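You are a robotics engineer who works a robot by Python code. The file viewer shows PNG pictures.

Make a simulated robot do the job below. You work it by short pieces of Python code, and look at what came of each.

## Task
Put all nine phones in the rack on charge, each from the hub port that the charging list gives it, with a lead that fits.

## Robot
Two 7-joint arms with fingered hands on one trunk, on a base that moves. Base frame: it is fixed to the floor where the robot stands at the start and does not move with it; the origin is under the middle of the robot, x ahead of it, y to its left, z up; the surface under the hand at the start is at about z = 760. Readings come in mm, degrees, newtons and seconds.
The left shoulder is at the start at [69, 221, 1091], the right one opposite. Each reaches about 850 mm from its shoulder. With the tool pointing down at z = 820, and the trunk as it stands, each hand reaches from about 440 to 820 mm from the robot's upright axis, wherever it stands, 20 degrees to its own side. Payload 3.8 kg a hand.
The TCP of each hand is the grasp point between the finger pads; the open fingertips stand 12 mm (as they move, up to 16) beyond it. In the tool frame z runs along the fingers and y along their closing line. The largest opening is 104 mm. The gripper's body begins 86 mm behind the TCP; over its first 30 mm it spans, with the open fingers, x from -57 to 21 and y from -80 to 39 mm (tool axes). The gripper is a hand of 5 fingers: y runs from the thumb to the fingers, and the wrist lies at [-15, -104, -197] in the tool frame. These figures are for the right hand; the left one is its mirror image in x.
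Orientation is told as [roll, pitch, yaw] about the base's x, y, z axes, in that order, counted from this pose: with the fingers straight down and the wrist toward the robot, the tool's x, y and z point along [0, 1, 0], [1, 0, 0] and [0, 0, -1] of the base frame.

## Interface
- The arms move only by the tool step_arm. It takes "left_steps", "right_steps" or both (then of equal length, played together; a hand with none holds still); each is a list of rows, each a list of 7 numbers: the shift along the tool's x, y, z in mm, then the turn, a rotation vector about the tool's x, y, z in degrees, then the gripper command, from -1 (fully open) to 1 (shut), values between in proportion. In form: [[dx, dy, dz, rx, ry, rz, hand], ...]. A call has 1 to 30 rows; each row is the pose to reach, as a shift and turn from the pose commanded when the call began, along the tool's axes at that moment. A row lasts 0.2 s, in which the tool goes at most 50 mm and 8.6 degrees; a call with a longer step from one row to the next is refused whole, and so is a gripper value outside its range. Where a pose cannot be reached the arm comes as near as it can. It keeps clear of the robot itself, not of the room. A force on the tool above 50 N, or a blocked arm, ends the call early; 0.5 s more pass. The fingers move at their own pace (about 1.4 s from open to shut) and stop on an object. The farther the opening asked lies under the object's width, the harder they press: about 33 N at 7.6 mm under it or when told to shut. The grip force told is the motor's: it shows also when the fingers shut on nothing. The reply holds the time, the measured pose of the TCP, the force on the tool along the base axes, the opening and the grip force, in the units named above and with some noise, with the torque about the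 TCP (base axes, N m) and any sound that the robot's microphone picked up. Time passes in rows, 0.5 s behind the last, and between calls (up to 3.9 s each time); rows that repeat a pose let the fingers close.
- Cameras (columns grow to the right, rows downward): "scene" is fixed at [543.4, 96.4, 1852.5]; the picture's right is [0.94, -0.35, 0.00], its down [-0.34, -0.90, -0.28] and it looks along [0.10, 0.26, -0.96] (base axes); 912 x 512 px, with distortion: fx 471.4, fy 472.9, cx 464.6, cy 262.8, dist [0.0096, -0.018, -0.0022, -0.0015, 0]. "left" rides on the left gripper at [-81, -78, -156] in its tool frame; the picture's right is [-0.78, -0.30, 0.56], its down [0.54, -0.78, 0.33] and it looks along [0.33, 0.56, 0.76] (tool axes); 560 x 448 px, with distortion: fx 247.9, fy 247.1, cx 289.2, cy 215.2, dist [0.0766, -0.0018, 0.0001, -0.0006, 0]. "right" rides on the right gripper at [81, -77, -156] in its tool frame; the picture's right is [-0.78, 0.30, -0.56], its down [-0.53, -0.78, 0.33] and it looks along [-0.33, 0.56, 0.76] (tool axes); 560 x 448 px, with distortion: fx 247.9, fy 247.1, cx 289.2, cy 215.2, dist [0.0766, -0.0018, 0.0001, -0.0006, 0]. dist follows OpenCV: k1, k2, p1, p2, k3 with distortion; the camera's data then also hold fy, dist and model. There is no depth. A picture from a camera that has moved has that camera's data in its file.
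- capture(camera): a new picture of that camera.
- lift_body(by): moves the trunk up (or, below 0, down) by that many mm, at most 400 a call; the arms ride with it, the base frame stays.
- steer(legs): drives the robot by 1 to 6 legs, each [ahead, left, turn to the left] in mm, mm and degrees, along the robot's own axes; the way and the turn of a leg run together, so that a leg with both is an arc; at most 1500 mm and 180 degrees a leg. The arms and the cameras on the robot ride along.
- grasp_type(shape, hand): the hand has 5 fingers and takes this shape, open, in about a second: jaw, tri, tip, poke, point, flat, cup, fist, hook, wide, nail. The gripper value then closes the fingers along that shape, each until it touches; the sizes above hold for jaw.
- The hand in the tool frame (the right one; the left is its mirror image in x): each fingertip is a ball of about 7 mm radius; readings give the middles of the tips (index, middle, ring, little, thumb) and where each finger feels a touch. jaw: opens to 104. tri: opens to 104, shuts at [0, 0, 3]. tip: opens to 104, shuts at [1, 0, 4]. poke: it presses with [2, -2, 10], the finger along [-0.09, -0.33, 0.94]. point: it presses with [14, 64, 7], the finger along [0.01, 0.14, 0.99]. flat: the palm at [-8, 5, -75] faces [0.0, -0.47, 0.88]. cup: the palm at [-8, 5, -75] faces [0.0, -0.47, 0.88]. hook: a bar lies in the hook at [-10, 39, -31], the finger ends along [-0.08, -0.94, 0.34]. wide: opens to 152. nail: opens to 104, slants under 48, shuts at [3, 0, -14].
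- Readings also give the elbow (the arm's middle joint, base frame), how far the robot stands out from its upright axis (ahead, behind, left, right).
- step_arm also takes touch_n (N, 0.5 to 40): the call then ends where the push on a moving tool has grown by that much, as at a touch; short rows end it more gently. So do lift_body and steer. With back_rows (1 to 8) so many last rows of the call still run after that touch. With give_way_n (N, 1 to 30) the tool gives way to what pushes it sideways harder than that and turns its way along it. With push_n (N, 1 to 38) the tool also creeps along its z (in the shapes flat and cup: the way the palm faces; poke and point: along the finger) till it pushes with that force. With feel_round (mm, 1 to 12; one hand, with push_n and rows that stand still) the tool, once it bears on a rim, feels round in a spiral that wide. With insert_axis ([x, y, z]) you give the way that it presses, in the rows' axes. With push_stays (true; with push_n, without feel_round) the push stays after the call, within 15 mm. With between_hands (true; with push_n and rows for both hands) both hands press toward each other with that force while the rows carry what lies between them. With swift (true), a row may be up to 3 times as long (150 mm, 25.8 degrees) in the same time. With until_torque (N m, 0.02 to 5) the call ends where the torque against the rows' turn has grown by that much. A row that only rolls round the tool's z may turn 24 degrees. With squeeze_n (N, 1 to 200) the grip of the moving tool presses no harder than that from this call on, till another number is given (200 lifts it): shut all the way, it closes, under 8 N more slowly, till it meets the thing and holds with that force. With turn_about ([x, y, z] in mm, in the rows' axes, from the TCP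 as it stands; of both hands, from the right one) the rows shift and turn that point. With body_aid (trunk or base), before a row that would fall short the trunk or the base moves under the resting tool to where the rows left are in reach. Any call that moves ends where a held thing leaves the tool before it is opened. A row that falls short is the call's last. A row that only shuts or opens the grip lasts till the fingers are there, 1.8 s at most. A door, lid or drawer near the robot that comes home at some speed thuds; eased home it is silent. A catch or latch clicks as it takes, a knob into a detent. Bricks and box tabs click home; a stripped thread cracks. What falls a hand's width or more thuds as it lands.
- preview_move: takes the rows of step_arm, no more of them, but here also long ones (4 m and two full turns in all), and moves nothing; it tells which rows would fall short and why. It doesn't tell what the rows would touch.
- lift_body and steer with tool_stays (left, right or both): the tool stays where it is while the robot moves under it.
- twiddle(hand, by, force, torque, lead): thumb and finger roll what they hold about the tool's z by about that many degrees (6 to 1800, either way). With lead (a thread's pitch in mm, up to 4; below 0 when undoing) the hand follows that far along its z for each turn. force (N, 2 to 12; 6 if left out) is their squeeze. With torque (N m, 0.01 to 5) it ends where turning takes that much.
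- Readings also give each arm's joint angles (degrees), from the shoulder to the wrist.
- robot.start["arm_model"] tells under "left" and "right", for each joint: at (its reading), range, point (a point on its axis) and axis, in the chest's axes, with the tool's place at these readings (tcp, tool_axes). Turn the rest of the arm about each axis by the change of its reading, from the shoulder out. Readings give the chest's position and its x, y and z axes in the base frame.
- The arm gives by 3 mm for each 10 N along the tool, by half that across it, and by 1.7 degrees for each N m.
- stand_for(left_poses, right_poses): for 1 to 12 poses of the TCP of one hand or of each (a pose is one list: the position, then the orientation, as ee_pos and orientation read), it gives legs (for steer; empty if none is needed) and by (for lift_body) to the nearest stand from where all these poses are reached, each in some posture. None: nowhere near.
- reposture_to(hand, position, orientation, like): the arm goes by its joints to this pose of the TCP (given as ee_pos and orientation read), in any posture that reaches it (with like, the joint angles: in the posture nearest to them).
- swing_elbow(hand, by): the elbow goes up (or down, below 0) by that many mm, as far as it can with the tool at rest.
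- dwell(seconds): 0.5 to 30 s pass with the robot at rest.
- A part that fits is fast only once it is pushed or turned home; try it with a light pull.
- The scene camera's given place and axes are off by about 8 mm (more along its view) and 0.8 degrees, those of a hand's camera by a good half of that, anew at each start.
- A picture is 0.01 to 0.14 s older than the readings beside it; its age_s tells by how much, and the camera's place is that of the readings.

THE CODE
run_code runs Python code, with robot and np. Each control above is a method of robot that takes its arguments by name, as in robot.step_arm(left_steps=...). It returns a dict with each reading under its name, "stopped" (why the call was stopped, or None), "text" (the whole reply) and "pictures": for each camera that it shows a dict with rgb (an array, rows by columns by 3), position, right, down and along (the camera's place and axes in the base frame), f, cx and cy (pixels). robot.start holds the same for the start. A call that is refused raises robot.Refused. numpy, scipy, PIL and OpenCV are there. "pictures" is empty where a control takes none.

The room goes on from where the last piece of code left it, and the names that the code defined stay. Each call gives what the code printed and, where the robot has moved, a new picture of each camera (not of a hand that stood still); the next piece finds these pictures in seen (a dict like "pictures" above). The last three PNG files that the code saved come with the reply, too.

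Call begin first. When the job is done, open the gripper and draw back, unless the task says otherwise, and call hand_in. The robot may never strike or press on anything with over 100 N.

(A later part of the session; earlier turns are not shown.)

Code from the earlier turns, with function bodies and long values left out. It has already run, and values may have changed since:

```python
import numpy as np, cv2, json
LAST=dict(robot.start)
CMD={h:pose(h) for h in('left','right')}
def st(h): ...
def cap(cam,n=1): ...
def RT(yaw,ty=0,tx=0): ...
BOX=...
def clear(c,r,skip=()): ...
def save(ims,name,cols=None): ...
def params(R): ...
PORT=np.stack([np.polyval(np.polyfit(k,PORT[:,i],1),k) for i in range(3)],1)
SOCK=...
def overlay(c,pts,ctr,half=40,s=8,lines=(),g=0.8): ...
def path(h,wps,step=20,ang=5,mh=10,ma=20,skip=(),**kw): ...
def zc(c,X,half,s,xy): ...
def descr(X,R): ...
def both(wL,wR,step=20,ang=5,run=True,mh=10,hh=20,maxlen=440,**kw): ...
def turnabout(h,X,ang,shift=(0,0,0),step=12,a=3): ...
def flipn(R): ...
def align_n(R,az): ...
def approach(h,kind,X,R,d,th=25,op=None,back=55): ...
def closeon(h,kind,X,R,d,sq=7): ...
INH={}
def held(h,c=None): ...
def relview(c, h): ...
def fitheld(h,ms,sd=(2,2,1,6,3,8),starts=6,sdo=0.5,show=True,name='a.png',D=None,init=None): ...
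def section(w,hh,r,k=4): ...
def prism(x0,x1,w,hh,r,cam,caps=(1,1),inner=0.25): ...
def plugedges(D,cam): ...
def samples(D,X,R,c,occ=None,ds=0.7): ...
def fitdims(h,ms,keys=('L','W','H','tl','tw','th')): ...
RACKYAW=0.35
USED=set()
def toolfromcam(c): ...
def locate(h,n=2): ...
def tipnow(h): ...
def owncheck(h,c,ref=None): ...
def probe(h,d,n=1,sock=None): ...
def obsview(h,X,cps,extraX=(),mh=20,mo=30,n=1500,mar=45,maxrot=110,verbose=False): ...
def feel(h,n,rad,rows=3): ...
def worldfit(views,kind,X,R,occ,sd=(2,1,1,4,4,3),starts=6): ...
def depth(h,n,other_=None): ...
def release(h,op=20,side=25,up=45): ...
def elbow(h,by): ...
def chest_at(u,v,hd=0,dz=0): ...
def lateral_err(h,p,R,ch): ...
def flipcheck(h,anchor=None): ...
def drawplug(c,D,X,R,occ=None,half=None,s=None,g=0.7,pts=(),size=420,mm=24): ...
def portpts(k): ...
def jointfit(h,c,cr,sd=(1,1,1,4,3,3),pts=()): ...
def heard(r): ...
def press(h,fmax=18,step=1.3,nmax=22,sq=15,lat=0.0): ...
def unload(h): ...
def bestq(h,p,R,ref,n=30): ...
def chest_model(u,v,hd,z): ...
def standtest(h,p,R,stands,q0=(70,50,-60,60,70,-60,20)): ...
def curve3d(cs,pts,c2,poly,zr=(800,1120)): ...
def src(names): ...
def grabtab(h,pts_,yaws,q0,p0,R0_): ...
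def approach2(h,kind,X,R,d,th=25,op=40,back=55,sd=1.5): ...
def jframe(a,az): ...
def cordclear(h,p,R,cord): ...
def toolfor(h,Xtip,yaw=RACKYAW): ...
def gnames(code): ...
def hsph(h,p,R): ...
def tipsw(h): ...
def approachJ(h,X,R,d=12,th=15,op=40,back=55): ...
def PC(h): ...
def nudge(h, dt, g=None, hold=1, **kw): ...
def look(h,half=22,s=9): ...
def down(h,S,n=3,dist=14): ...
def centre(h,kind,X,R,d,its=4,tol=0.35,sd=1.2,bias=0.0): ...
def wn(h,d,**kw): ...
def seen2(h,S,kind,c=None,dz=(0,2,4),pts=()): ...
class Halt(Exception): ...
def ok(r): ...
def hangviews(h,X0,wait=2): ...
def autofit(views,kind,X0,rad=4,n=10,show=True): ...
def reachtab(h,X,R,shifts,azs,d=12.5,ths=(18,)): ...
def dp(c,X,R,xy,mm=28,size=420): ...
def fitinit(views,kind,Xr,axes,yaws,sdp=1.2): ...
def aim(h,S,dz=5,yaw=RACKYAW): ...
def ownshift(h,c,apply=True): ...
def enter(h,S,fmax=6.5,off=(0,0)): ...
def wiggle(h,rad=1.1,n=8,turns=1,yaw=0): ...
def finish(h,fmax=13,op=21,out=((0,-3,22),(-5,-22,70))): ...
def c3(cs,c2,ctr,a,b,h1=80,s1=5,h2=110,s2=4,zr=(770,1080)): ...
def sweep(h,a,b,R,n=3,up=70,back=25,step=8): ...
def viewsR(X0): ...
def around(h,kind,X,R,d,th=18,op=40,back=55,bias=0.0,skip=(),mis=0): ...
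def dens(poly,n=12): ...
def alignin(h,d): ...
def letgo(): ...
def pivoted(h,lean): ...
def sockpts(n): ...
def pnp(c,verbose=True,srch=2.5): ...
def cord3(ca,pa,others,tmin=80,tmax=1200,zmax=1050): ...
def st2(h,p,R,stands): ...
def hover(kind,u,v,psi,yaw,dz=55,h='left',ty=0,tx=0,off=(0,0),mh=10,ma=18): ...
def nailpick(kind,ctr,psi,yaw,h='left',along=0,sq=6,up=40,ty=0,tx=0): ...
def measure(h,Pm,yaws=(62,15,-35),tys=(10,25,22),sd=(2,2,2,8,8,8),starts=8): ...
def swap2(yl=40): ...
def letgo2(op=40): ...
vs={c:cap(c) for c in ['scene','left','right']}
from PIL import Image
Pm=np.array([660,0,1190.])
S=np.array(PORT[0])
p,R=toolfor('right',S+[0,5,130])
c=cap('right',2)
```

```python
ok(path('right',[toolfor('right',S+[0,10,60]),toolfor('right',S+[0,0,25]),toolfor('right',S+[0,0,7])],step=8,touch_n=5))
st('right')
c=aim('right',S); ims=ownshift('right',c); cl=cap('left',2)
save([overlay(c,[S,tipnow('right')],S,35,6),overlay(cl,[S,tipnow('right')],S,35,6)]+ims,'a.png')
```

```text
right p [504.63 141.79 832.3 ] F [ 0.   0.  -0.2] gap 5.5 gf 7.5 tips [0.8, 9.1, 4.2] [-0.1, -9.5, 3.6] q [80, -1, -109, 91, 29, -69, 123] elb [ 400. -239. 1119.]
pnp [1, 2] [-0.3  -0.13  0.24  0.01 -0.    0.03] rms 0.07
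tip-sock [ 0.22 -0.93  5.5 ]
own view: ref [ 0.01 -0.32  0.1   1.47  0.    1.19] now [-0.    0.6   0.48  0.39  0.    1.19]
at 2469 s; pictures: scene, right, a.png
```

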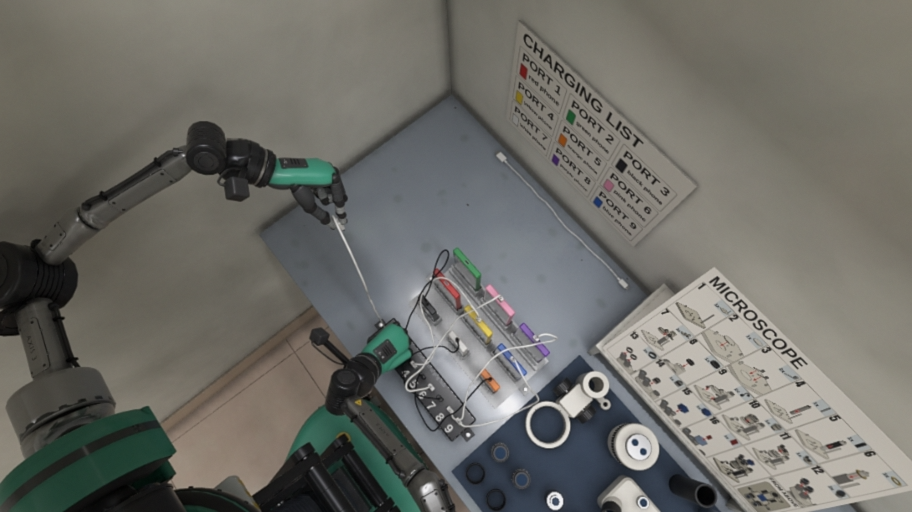

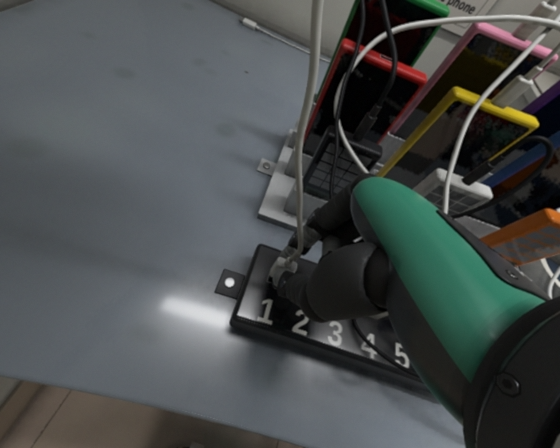

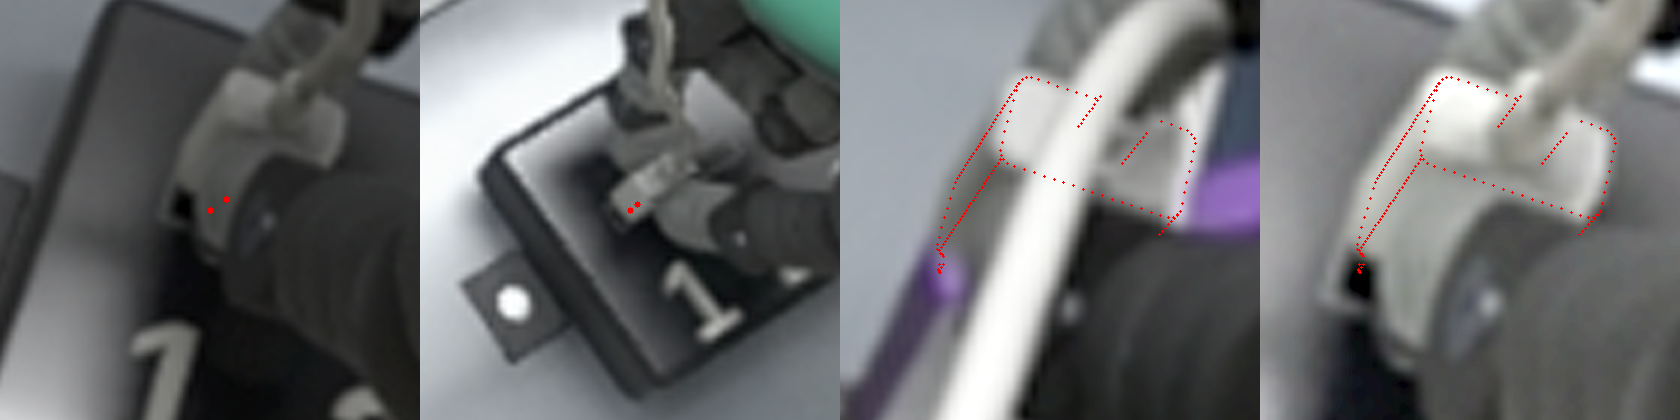

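```python
e,c=enter('right',S,fmax=6)
cl=cap('left',2)
save([overlay(c,[S,tipnow('right')],S,35,6),overlay(cl,[S,tipnow('right')],S,35,6)]+ownshift('right',c),'a.png')
```

```text
pnp [1, 3] [-0.05 -0.21  0.15  0.01 -0.01  0.  ] rms 0.01
at [ 0.34 -0.09  2.42]
pnp [1, 3] [ 0.09 -0.31 -0.38  0.01 -0.01 -0.04] rms 0.06
[(826.8, 0.4), (826.7, 0.1), (825.4, 1.3), (825.1, 2.3), (825.9, 4.4), (823.2, 4.1), (823.9, 5.6), (822.0, 6.0), (821.6, 7.3)] F [ 0.41 -0.04  7.3 ] tip-sock [ 0.65  0.57 -5.02]
own view: ref [-0.   -0.4  -0.02  0.63  0.    1.22] now [-0.    0.65  1.44 -0.12  0.   -1.06]
at 2475 s; pictures: scene, right, a.png
```

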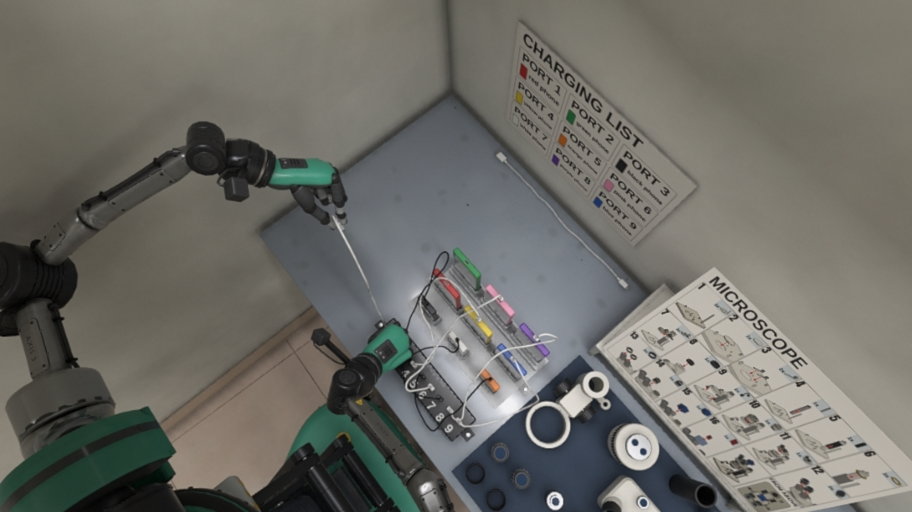

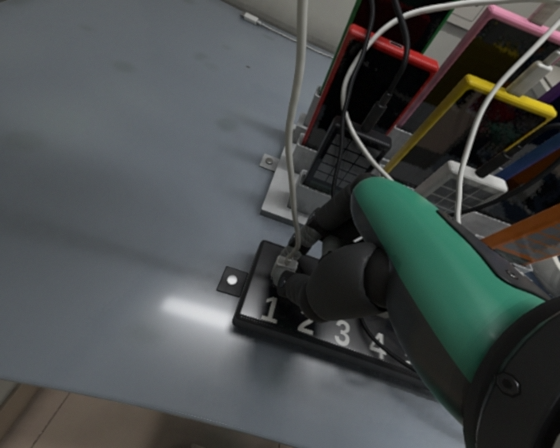

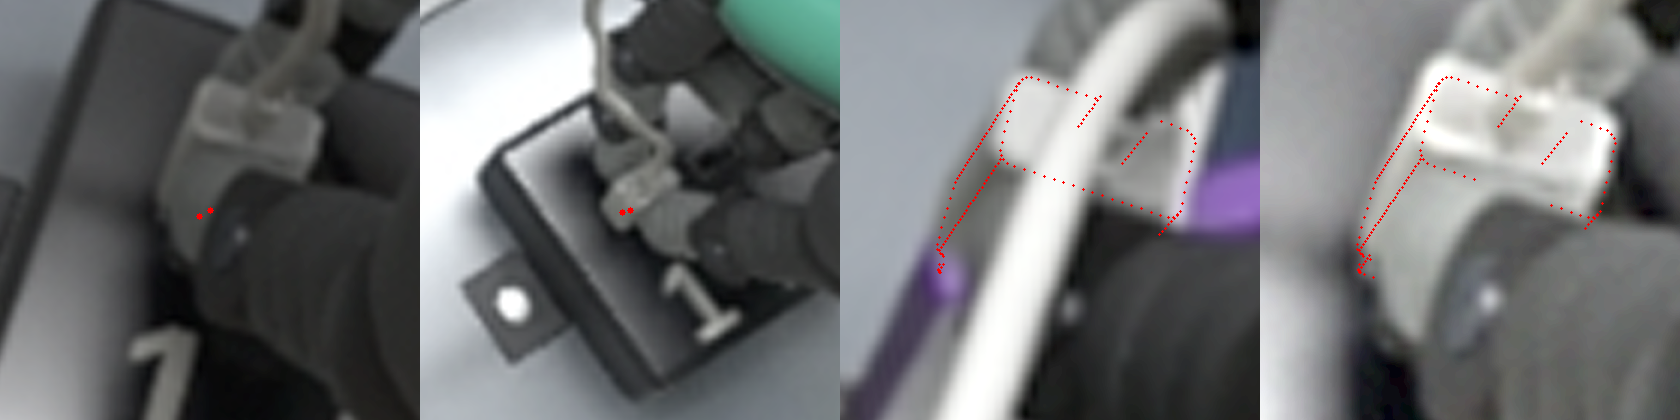

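```python
sn=press('right',fmax=15,sq=15,step=1.5,lat=0.0)
c=locate('right'); print('tip-sock',tipnow('right')-S); cl=cap('left',2)
save([overlay(c,[S],S,35,6),overlay(cl,[S],S,35,6)],'a.png')
```

```text
[(820.7, 8.4), (820.2, 10.0), (820.1, 12.1), (819.6, 14.3), (816.1, 11.5), (815.5, 14.7, 'heard: snap')] F [-0.79  0.18 14.7 ] tips [0.7, 8.5, 3.4] [-0.4, -7.9, 2.4] None
pnp [1, 3] [ 0.17 -0.34 -0.32 -0.01  0.    0.03] rms 0.04
tip-sock [  0.99   0.44 -10.61]
at 2479 s; pictures: scene, right, a.png
```

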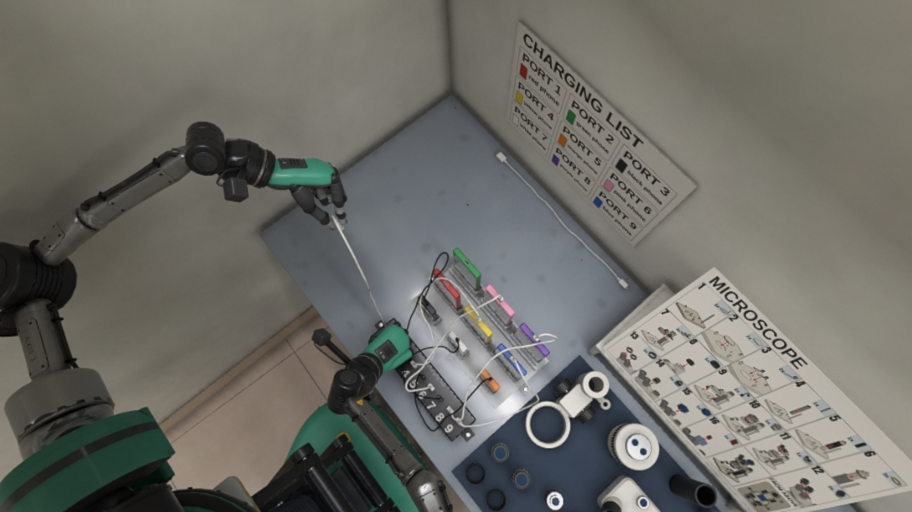

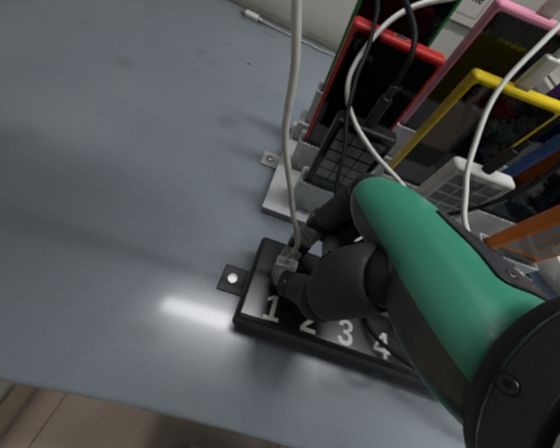

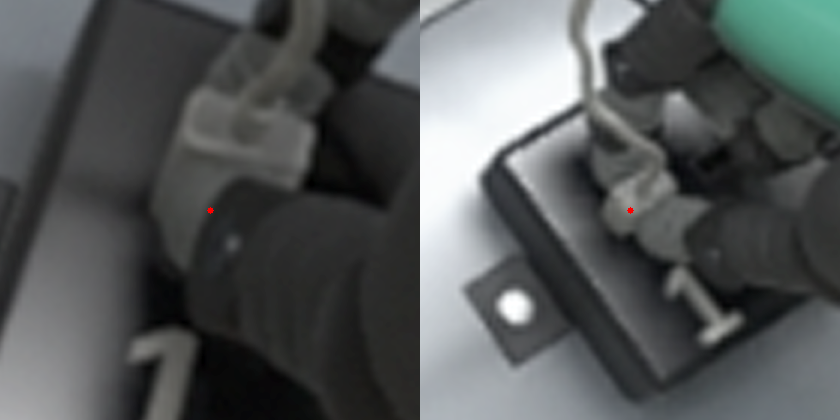

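```python
r=finish('right',fmax=11,out=((0,-3,25),(-3,-15,75),(-5,-35,150)))
print(BOX.keys()); print(BOX.get('p3'))
c=cap('right',2); cl=cap('left',2)
save([overlay(c,[S],S+[0,0,10],45,5),overlay(cl,[S],S+[0,0,10],45,5)],'a.png')
```

```text
last push [-0.79  0.18 14.7 ]
F [ 0.07  0.5  -2.5 ]
retreat None [-0.01 -0.32 -0.6 ]
dict_keys(['table', 'lwall', 'bwall', 'hub', 'rackbase', 'row1', 'row2', 'row3', 'shelf', 'micro', 'micro2', 'p9', 'pblue', 'porange', 'p5', 'p8', 'ppurple', 'p7', 'pwhite', 'p6', 'ppink', 'p4', 'pyellow', 'p3', 'pblack'])
([501, 75, 760], [511, 91, 828])
at 2488 s; pictures: scene, right, a.png
```

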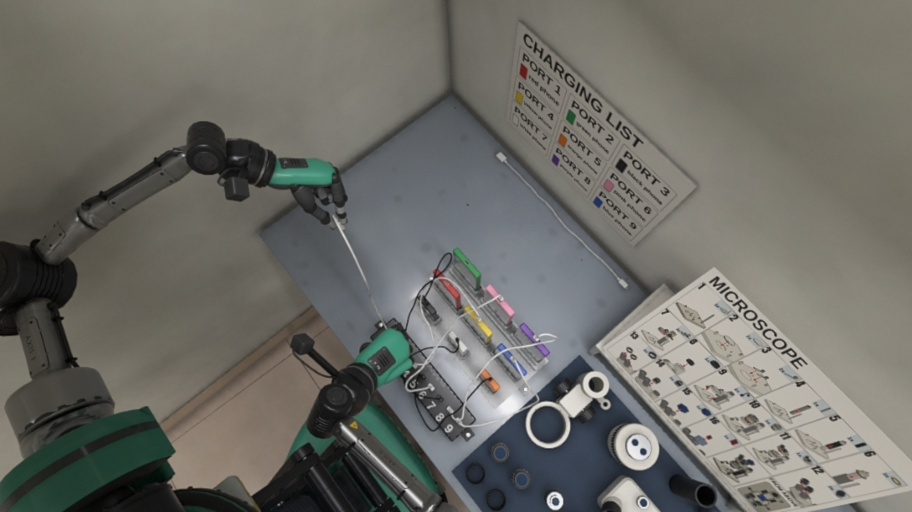

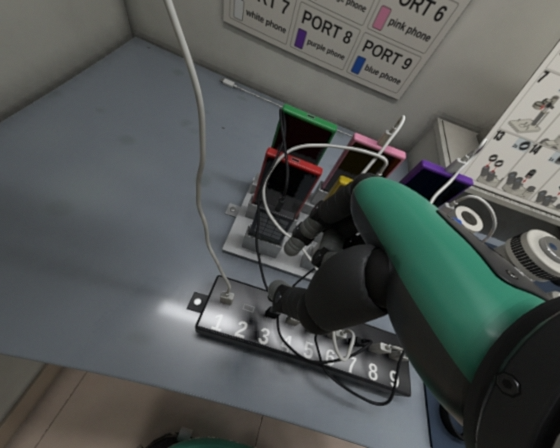

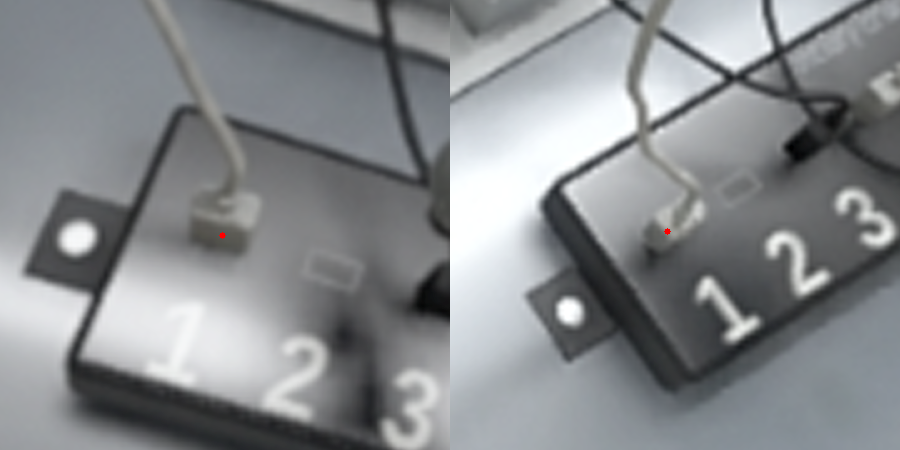

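```python
BOX['p1']=([501,135,760],[511,151,828])
Pm=np.array([630,90,1110.])
ok(path('right',[(np.array([520,40,1050.]),RT(10,15,-10)),(np.array([620,-50,1100.]),RT(20,5,-40)),(Pm+[61,-110,-25],RT(20,0,-60))],step=20,ang=6))
ok(both([(Pm,RT(-55,-12))],[CMD['right']],step=15,ang=6,hh=12,maxlen=999))
st('left');st('right')
old=INH['left']
r=measure('left',Pm)
```

```text
left p [ 628.06   91.97 1107.9 ] F [0.14 0.69 0.  ] gap 0.0 gf 7.1 tips [-2.2, 4.7, 4.3] [0.6, -10.6, 3.4] q [81, 43, -54, 83, 98, -83, -14] elb [ 346.  351. 1165.]
right p [ 691.9   -19.58 1082.1 ] F [-0.99  1.1   0.2 ] gap 21.6 gf 0.0 tips [0.6, 16.9, 3.9] [-0.4, -19.5, 3.2] q [87, 34, -100, 107, -26, -58, 108] elb [ 380. -411. 1161.]
fits [(-926, [6.4, -1.7, 26.3]), (-917, [6.4, -1.7, 26.3]), (-905, [6.4, -1.6, 26.3])] delta [ 0.6  -0.11 -1.05  5.64 -3.34  0.82] offs [-0.07  0.5  -0.43  0.2  -0.4   0.07  0.3  -0.05  0.43]
tip [ 6.37 -1.68 26.28] axis [0.31 0.03 0.95] n [-0.21  0.98  0.04] pinch [-17.17   0.01  -0.62]
at 2501 s; pictures: scene, right, left, a.png
```

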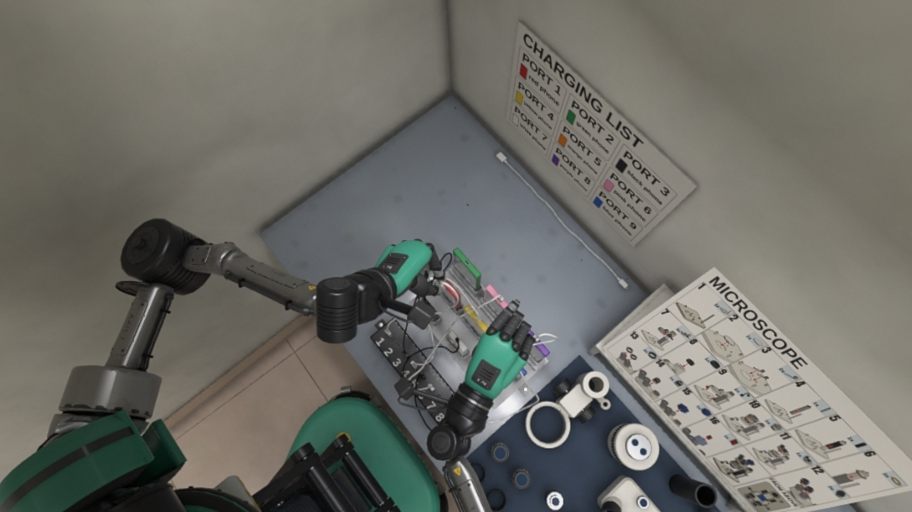

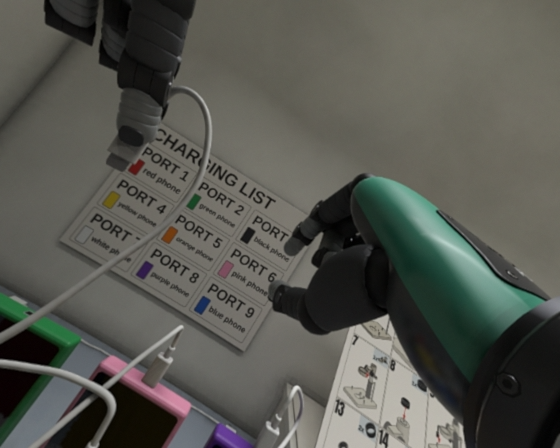

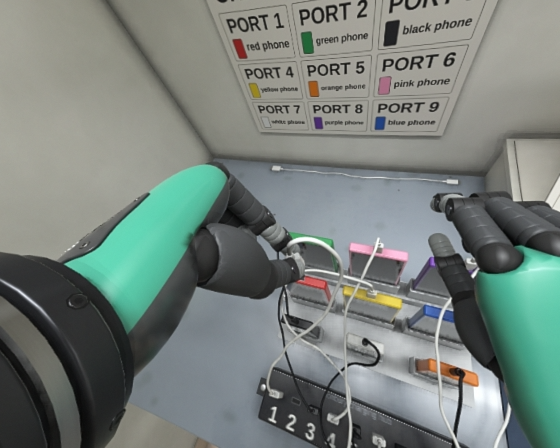

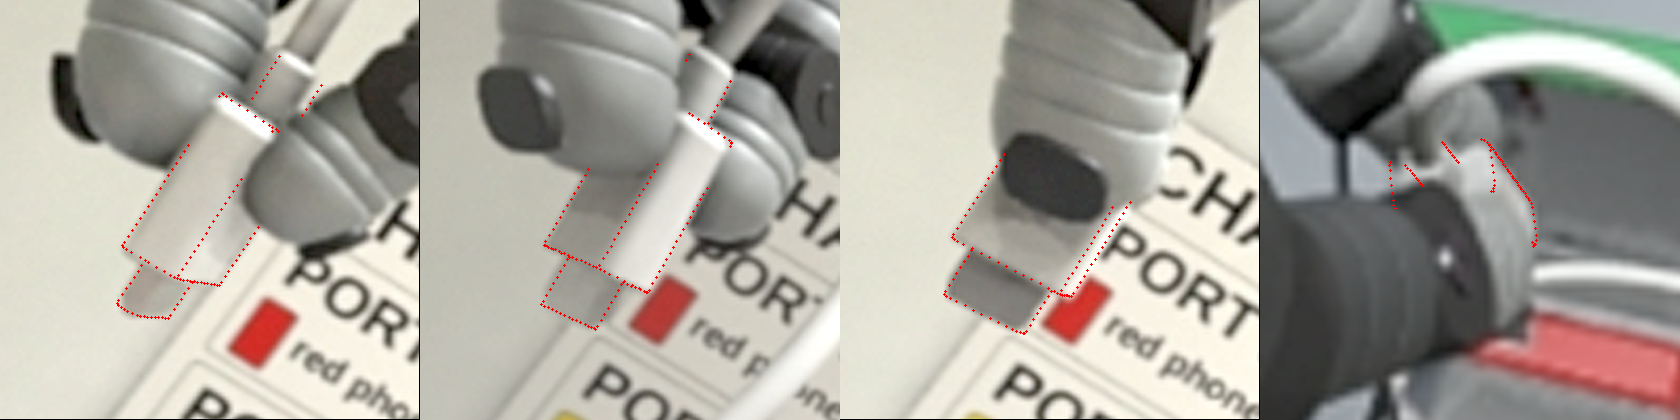

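```python
S=np.array(SOCK['red']); print(S)
ok(path('right',[(np.array([630,-120,1120.]),RT(25,8,-35)),(np.array([580,-200,1130.]),RT(30,15,-10))],step=20,ang=6))
p,R=toolfor('left',S+[-20,0,110]); print(p,params(R))
ok(path('left',[(p,R)],step=15,ang=6)); st('left')
c=locate('left'); cr=cap('right',2); cs=cap('scene',2)
save([overlay(c,[S],S,80,4),overlay(cr,[S],S,80,4),overlay(cs,[S],S,80,4)],'a.png')
```

```text
[661.  123.6 924. ]
[ 642.93  126.18 1060.9 ] [ 13.15 -18.08   1.72]
left p [ 644.26  123.87 1062.9 ] F [-0.92 -0.2  -0.3 ] gap 0.0 gf 7.4 tips [-2.2, 4.7, 4.3] [0.6, -10.6, 3.4] q [78, 56, -62, 109, 61, -75, 68] elb [ 303.  397. 1162.]
pnp ['red', 'green'] [-0.5  -0.11 -0.34  0.04 -0.02 -0.  ] rms 0.06
at 2506 s; pictures: scene, right, left, a.png
```

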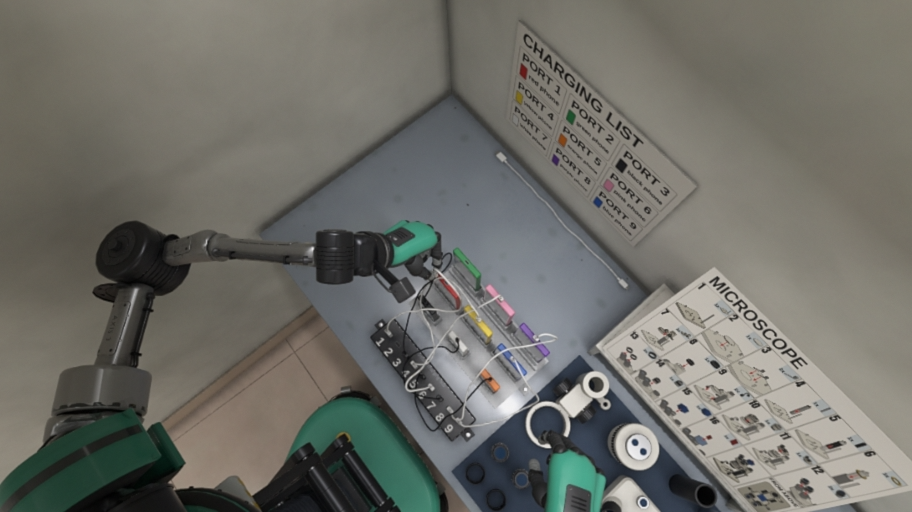

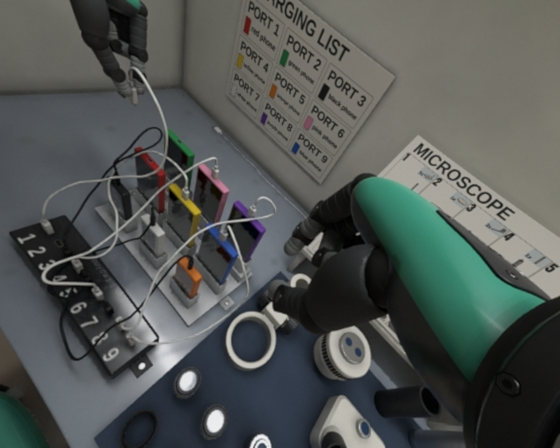

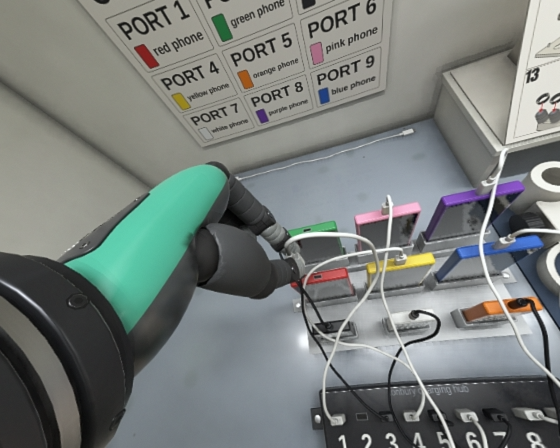

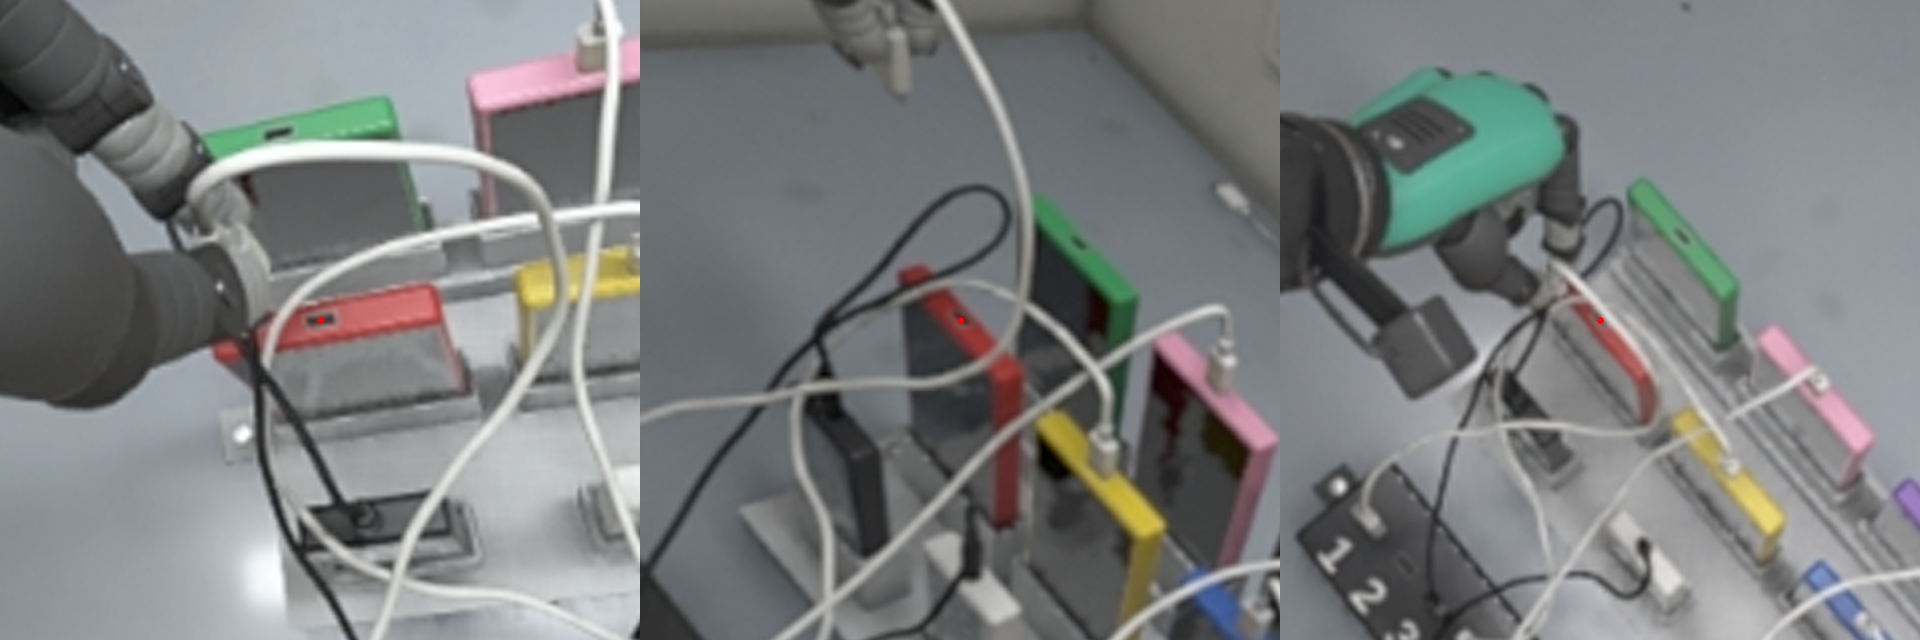

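```python
pa=[zc(c,S,80,4,xy) for xy in [(560,214),(500,221),(440,231),(400,241),(350,260),(315,281),(288,308),(272,340),(267,385),(273,440)]]
pb=[zc(cr,S,80,4,(x-640,y)) for x,y in [(1108,420),(1104,385),(1090,353),(1065,325),(1030,300),(995,287),(965,283),(935,287),(900,300),(860,322),(830,345),(805,385),(795,430)]]
print(cord3(c,pa,[(cr,np.array(pb))]).round(1))
for du in(-25,-16,0,8,12,16):
    p,R=toolfor('left',S+[du,0,6]); print(du,clear(*hsph('left',p,R)), clear(*hsph('left',p,R),('row2','pblack')))
p,R=toolfor('left',S+[0,0,0]); print([ (p+R@np.array(t)).round(0) for t in LAST['left_fingertips']])
```

```text
[[659.7  50.6 986.7   0. ]
 [663.5  64.7 978.8   0.2]
 [667.3  80.4 968.6   0.3]
 [668.5  91.9 962.9   0. ]
 [668.5 107.7 954.5   0.2]
 [666.9 120.2 945.9   0.1]
 [662.4 131.  938.2   0.2]
 [655.8 138.9 929.8   0.1]
 [644.6 144.3 920.3   0.2]
 [629.8 146.6 910.    0.2]]
-25 (22.6, 'row2', 0) (40.3, 'row3', 1)
-16 (22.6, 'row2', 0) (31.7, 'row3', 1)
0 (17.1, 'row3', 1) (17.1, 'row3', 1)
8 (10.8, 'row3', 1) (10.8, 'row3', 1)
12 (8.2, 'row3', 1) (8.2, 'row3', 1)
16 (5.6, 'row3', 0) (5.6, 'row3', 0)
[array([668., 124., 947.]), array([ 658.,  151., 1005.]), array([ 650.,  168., 1006.]), array([ 647.,  181., 1007.]), array([653., 123., 948.])]
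at 2506 s; pictures: none, as the robot has not moved
```

```python
ok(path('left',[toolfor('left',S+[-18,-2,50]),toolfor('left',S+[-17,-2,7])],step=8,touch_n=5))
ok(path('left',[toolfor('left',S+[0,0,7])],step=4,touch_n=5)); st('left')
c=aim('left',S); ims=ownshift('left',c); cr=cap('right',2)
save([overlay(c,[S,tipnow('left')],S,35,6),overlay(cr,[S,tipnow('left')],S+[0,0,10],35,6)]+ims,'a.png')
```

```text
left p [662.36 126.95 959.6 ] F [0.87 0.65 0.1 ] gap 0.0 gf 7.2 tips [-2.2, 4.7, 4.3] [0.6, -10.6, 3.4] q [69, 55, -67, 103, 52, -62, 69] elb [ 297.  390. 1129.]
pnp ['green'] [-0.35  0.45 -0.13  0.02  0.02  0.  ] rms 0.03
tip-sock [-0.26 -0.04  4.38]
own view: ref [ 0.   -0.09  0.04 -0.28  0.    0.4 ] now [ 0.   -0.02 -0.35  0.01  0.   -0.18]
at 2513 s; pictures: scene, left, a.png
```

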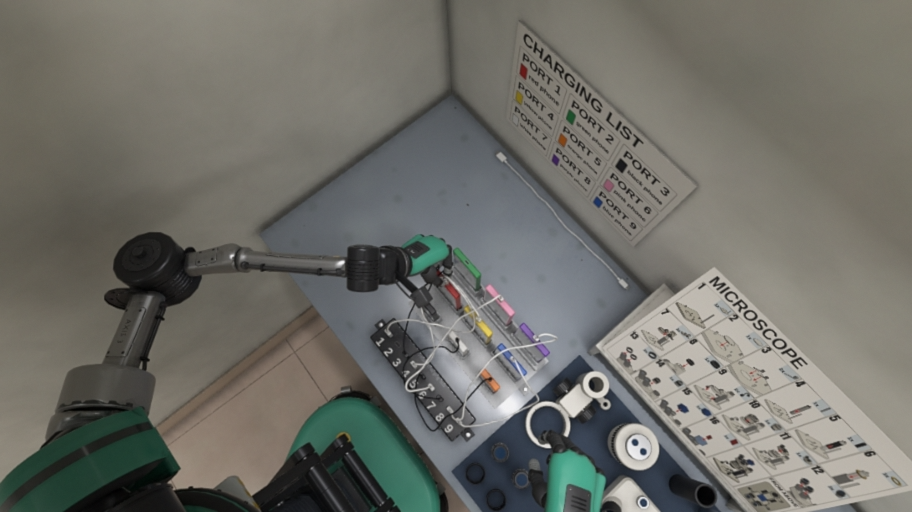

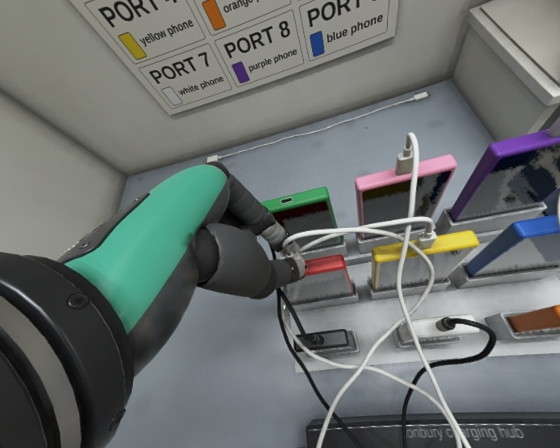

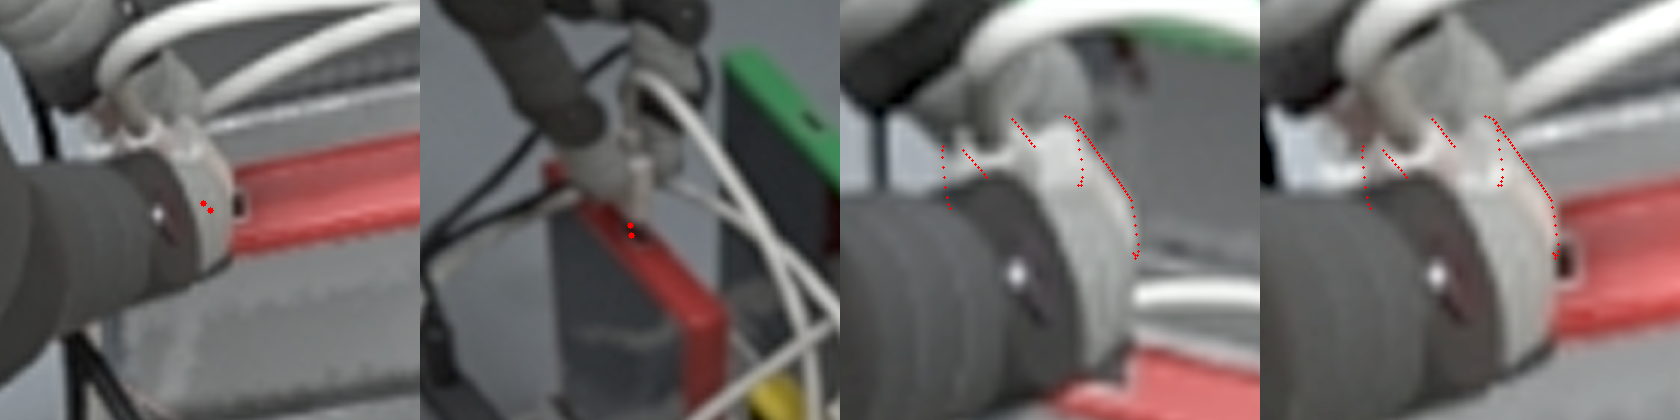

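```python
e,c=enter('left',S,fmax=5.5)
cr=cap('right',2)
save([overlay(c,[S,tipnow('left')],S,35,6),overlay(cr,[],S+[0,0,10],30,7)]+ownshift('left',c),'a.png')
```

```text
pnp ['green'] [-1.    0.32 -0.37  0.04  0.01  0.  ] rms 0.04
at [0.1  0.62 2.25]
pnp ['green'] [ 0.14 -0.3   0.03 -0.01 -0.01 -0.  ] rms 0.02
[(952.8, -0.5), (952.0, -0.3), (951.1, 1.8), (949.6, 2.8), (949.3, 2.5), (950.4, 3.4), (949.9, 5.4), (948.2, 6.5)] F [ 0.03 -0.22  6.5 ] tip-sock [-0.16 -0.15 -2.68]
own view: ref [-0.    0.01  0.48 -0.31  0.    0.13] now [-0.   -0.04 -0.05  0.51  0.   -0.03]
at 2518 s; pictures: scene, left, a.png
```

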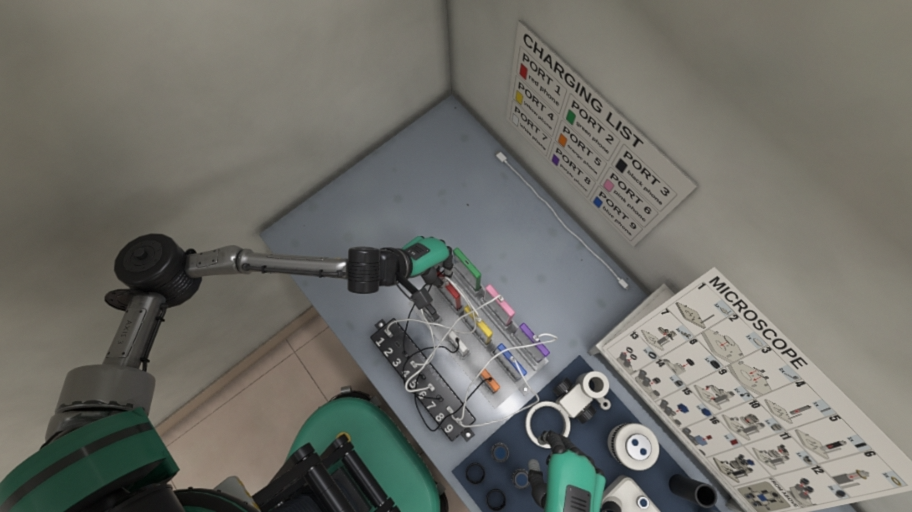

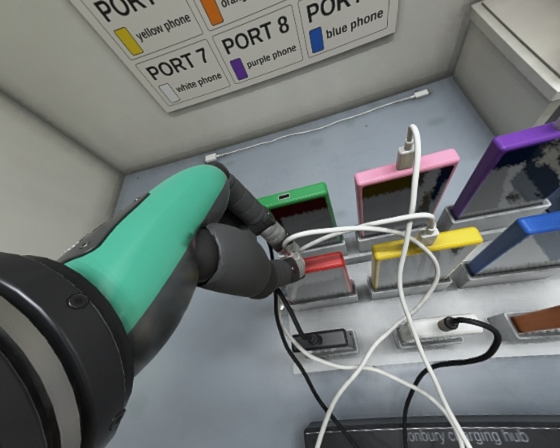

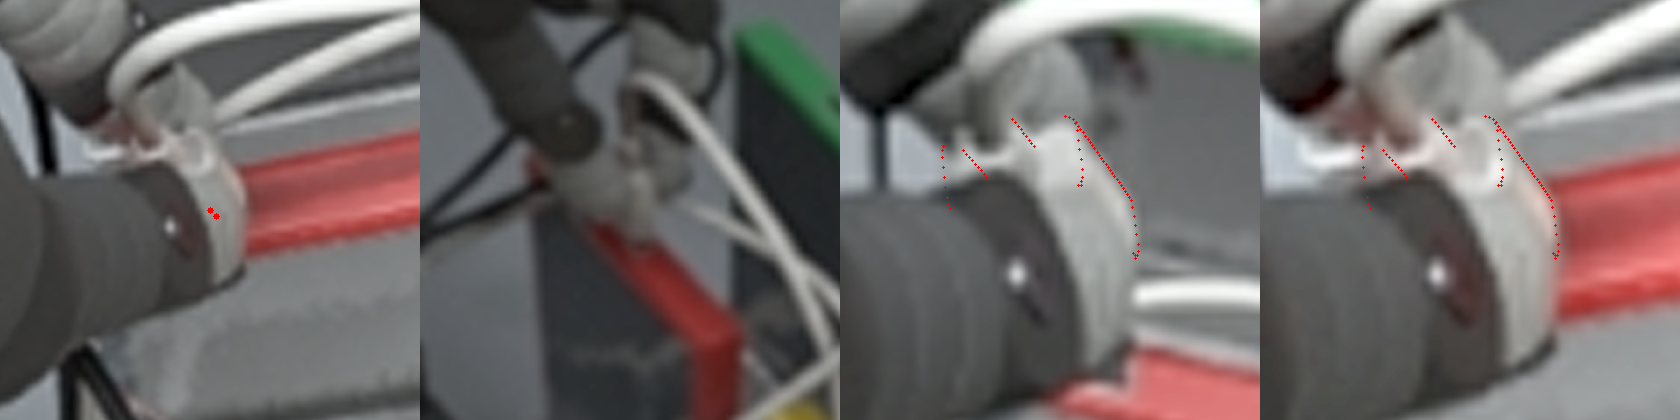

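```python
sn=press('left',fmax=14,sq=14,step=1.5,lat=0.0)
c=locate('left'); print('tip-sock',tipnow('left')-S); cr=cap('right',2)
save([overlay(c,[S],S,35,6),overlay(cr,[],S+[0,0,10],30,7)]+ownshift('left',c),'a.png')
```

```text
[(947.0, 6.5), (947.4, 6.2), (947.0, 9.2), (947.1, 11.5), (946.7, 12.0), (941.5, 10.8, 'heard: snap')] F [ 0.59 -0.42 10.8 ] tips [-3.1, 4.5, 3.9] [1.9, -10.0, 4.1] None
pnp ['green'] [-0.33  0.06 -0.21  0.02 -0.    0.  ] rms 0.02
tip-sock [-0.01 -0.32 -8.78]
own view: ref [ 0.    0.14  0.12 -0.19 -0.   -0.68] now [-0.    0.16 -0.   -0.43  0.    0.39]
at 2523 s; pictures: scene, left, a.png
```

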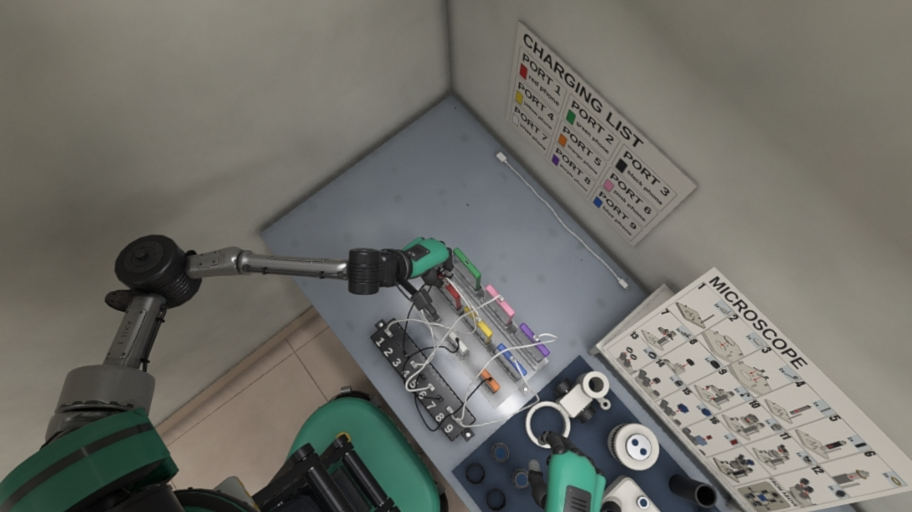

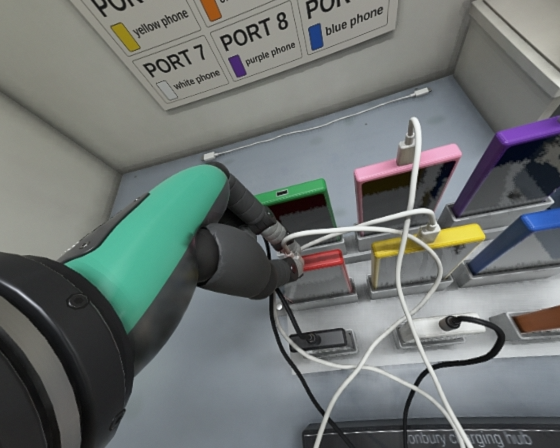

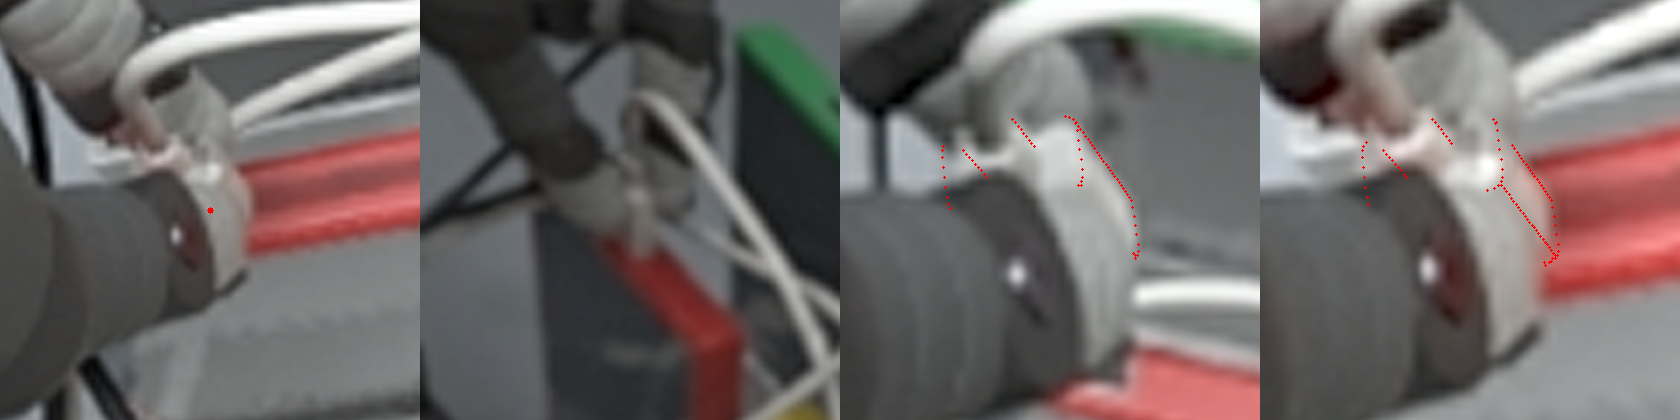

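```python
r=finish('left',fmax=10,op=18,out=((0,-3,25),(-5,-18,75),(-10,-40,130)))
BOX['pred']=([656,117,760],[666,130,953]); USED.add('red')
c=cap('left',2); cr=cap('right',2)
save([overlay(c,[S],S+[0,0,10],50,6),overlay(cr,[],S+[0,0,10],50,6)],'a.png')
```

```text
last push [ 0.59 -0.42 10.8 ]
F [-0.32  0.01 -0.5 ]
retreat None [ 0.66 -0.24 -0.8 ]
at 2531 s; pictures: scene, left, a.png
```

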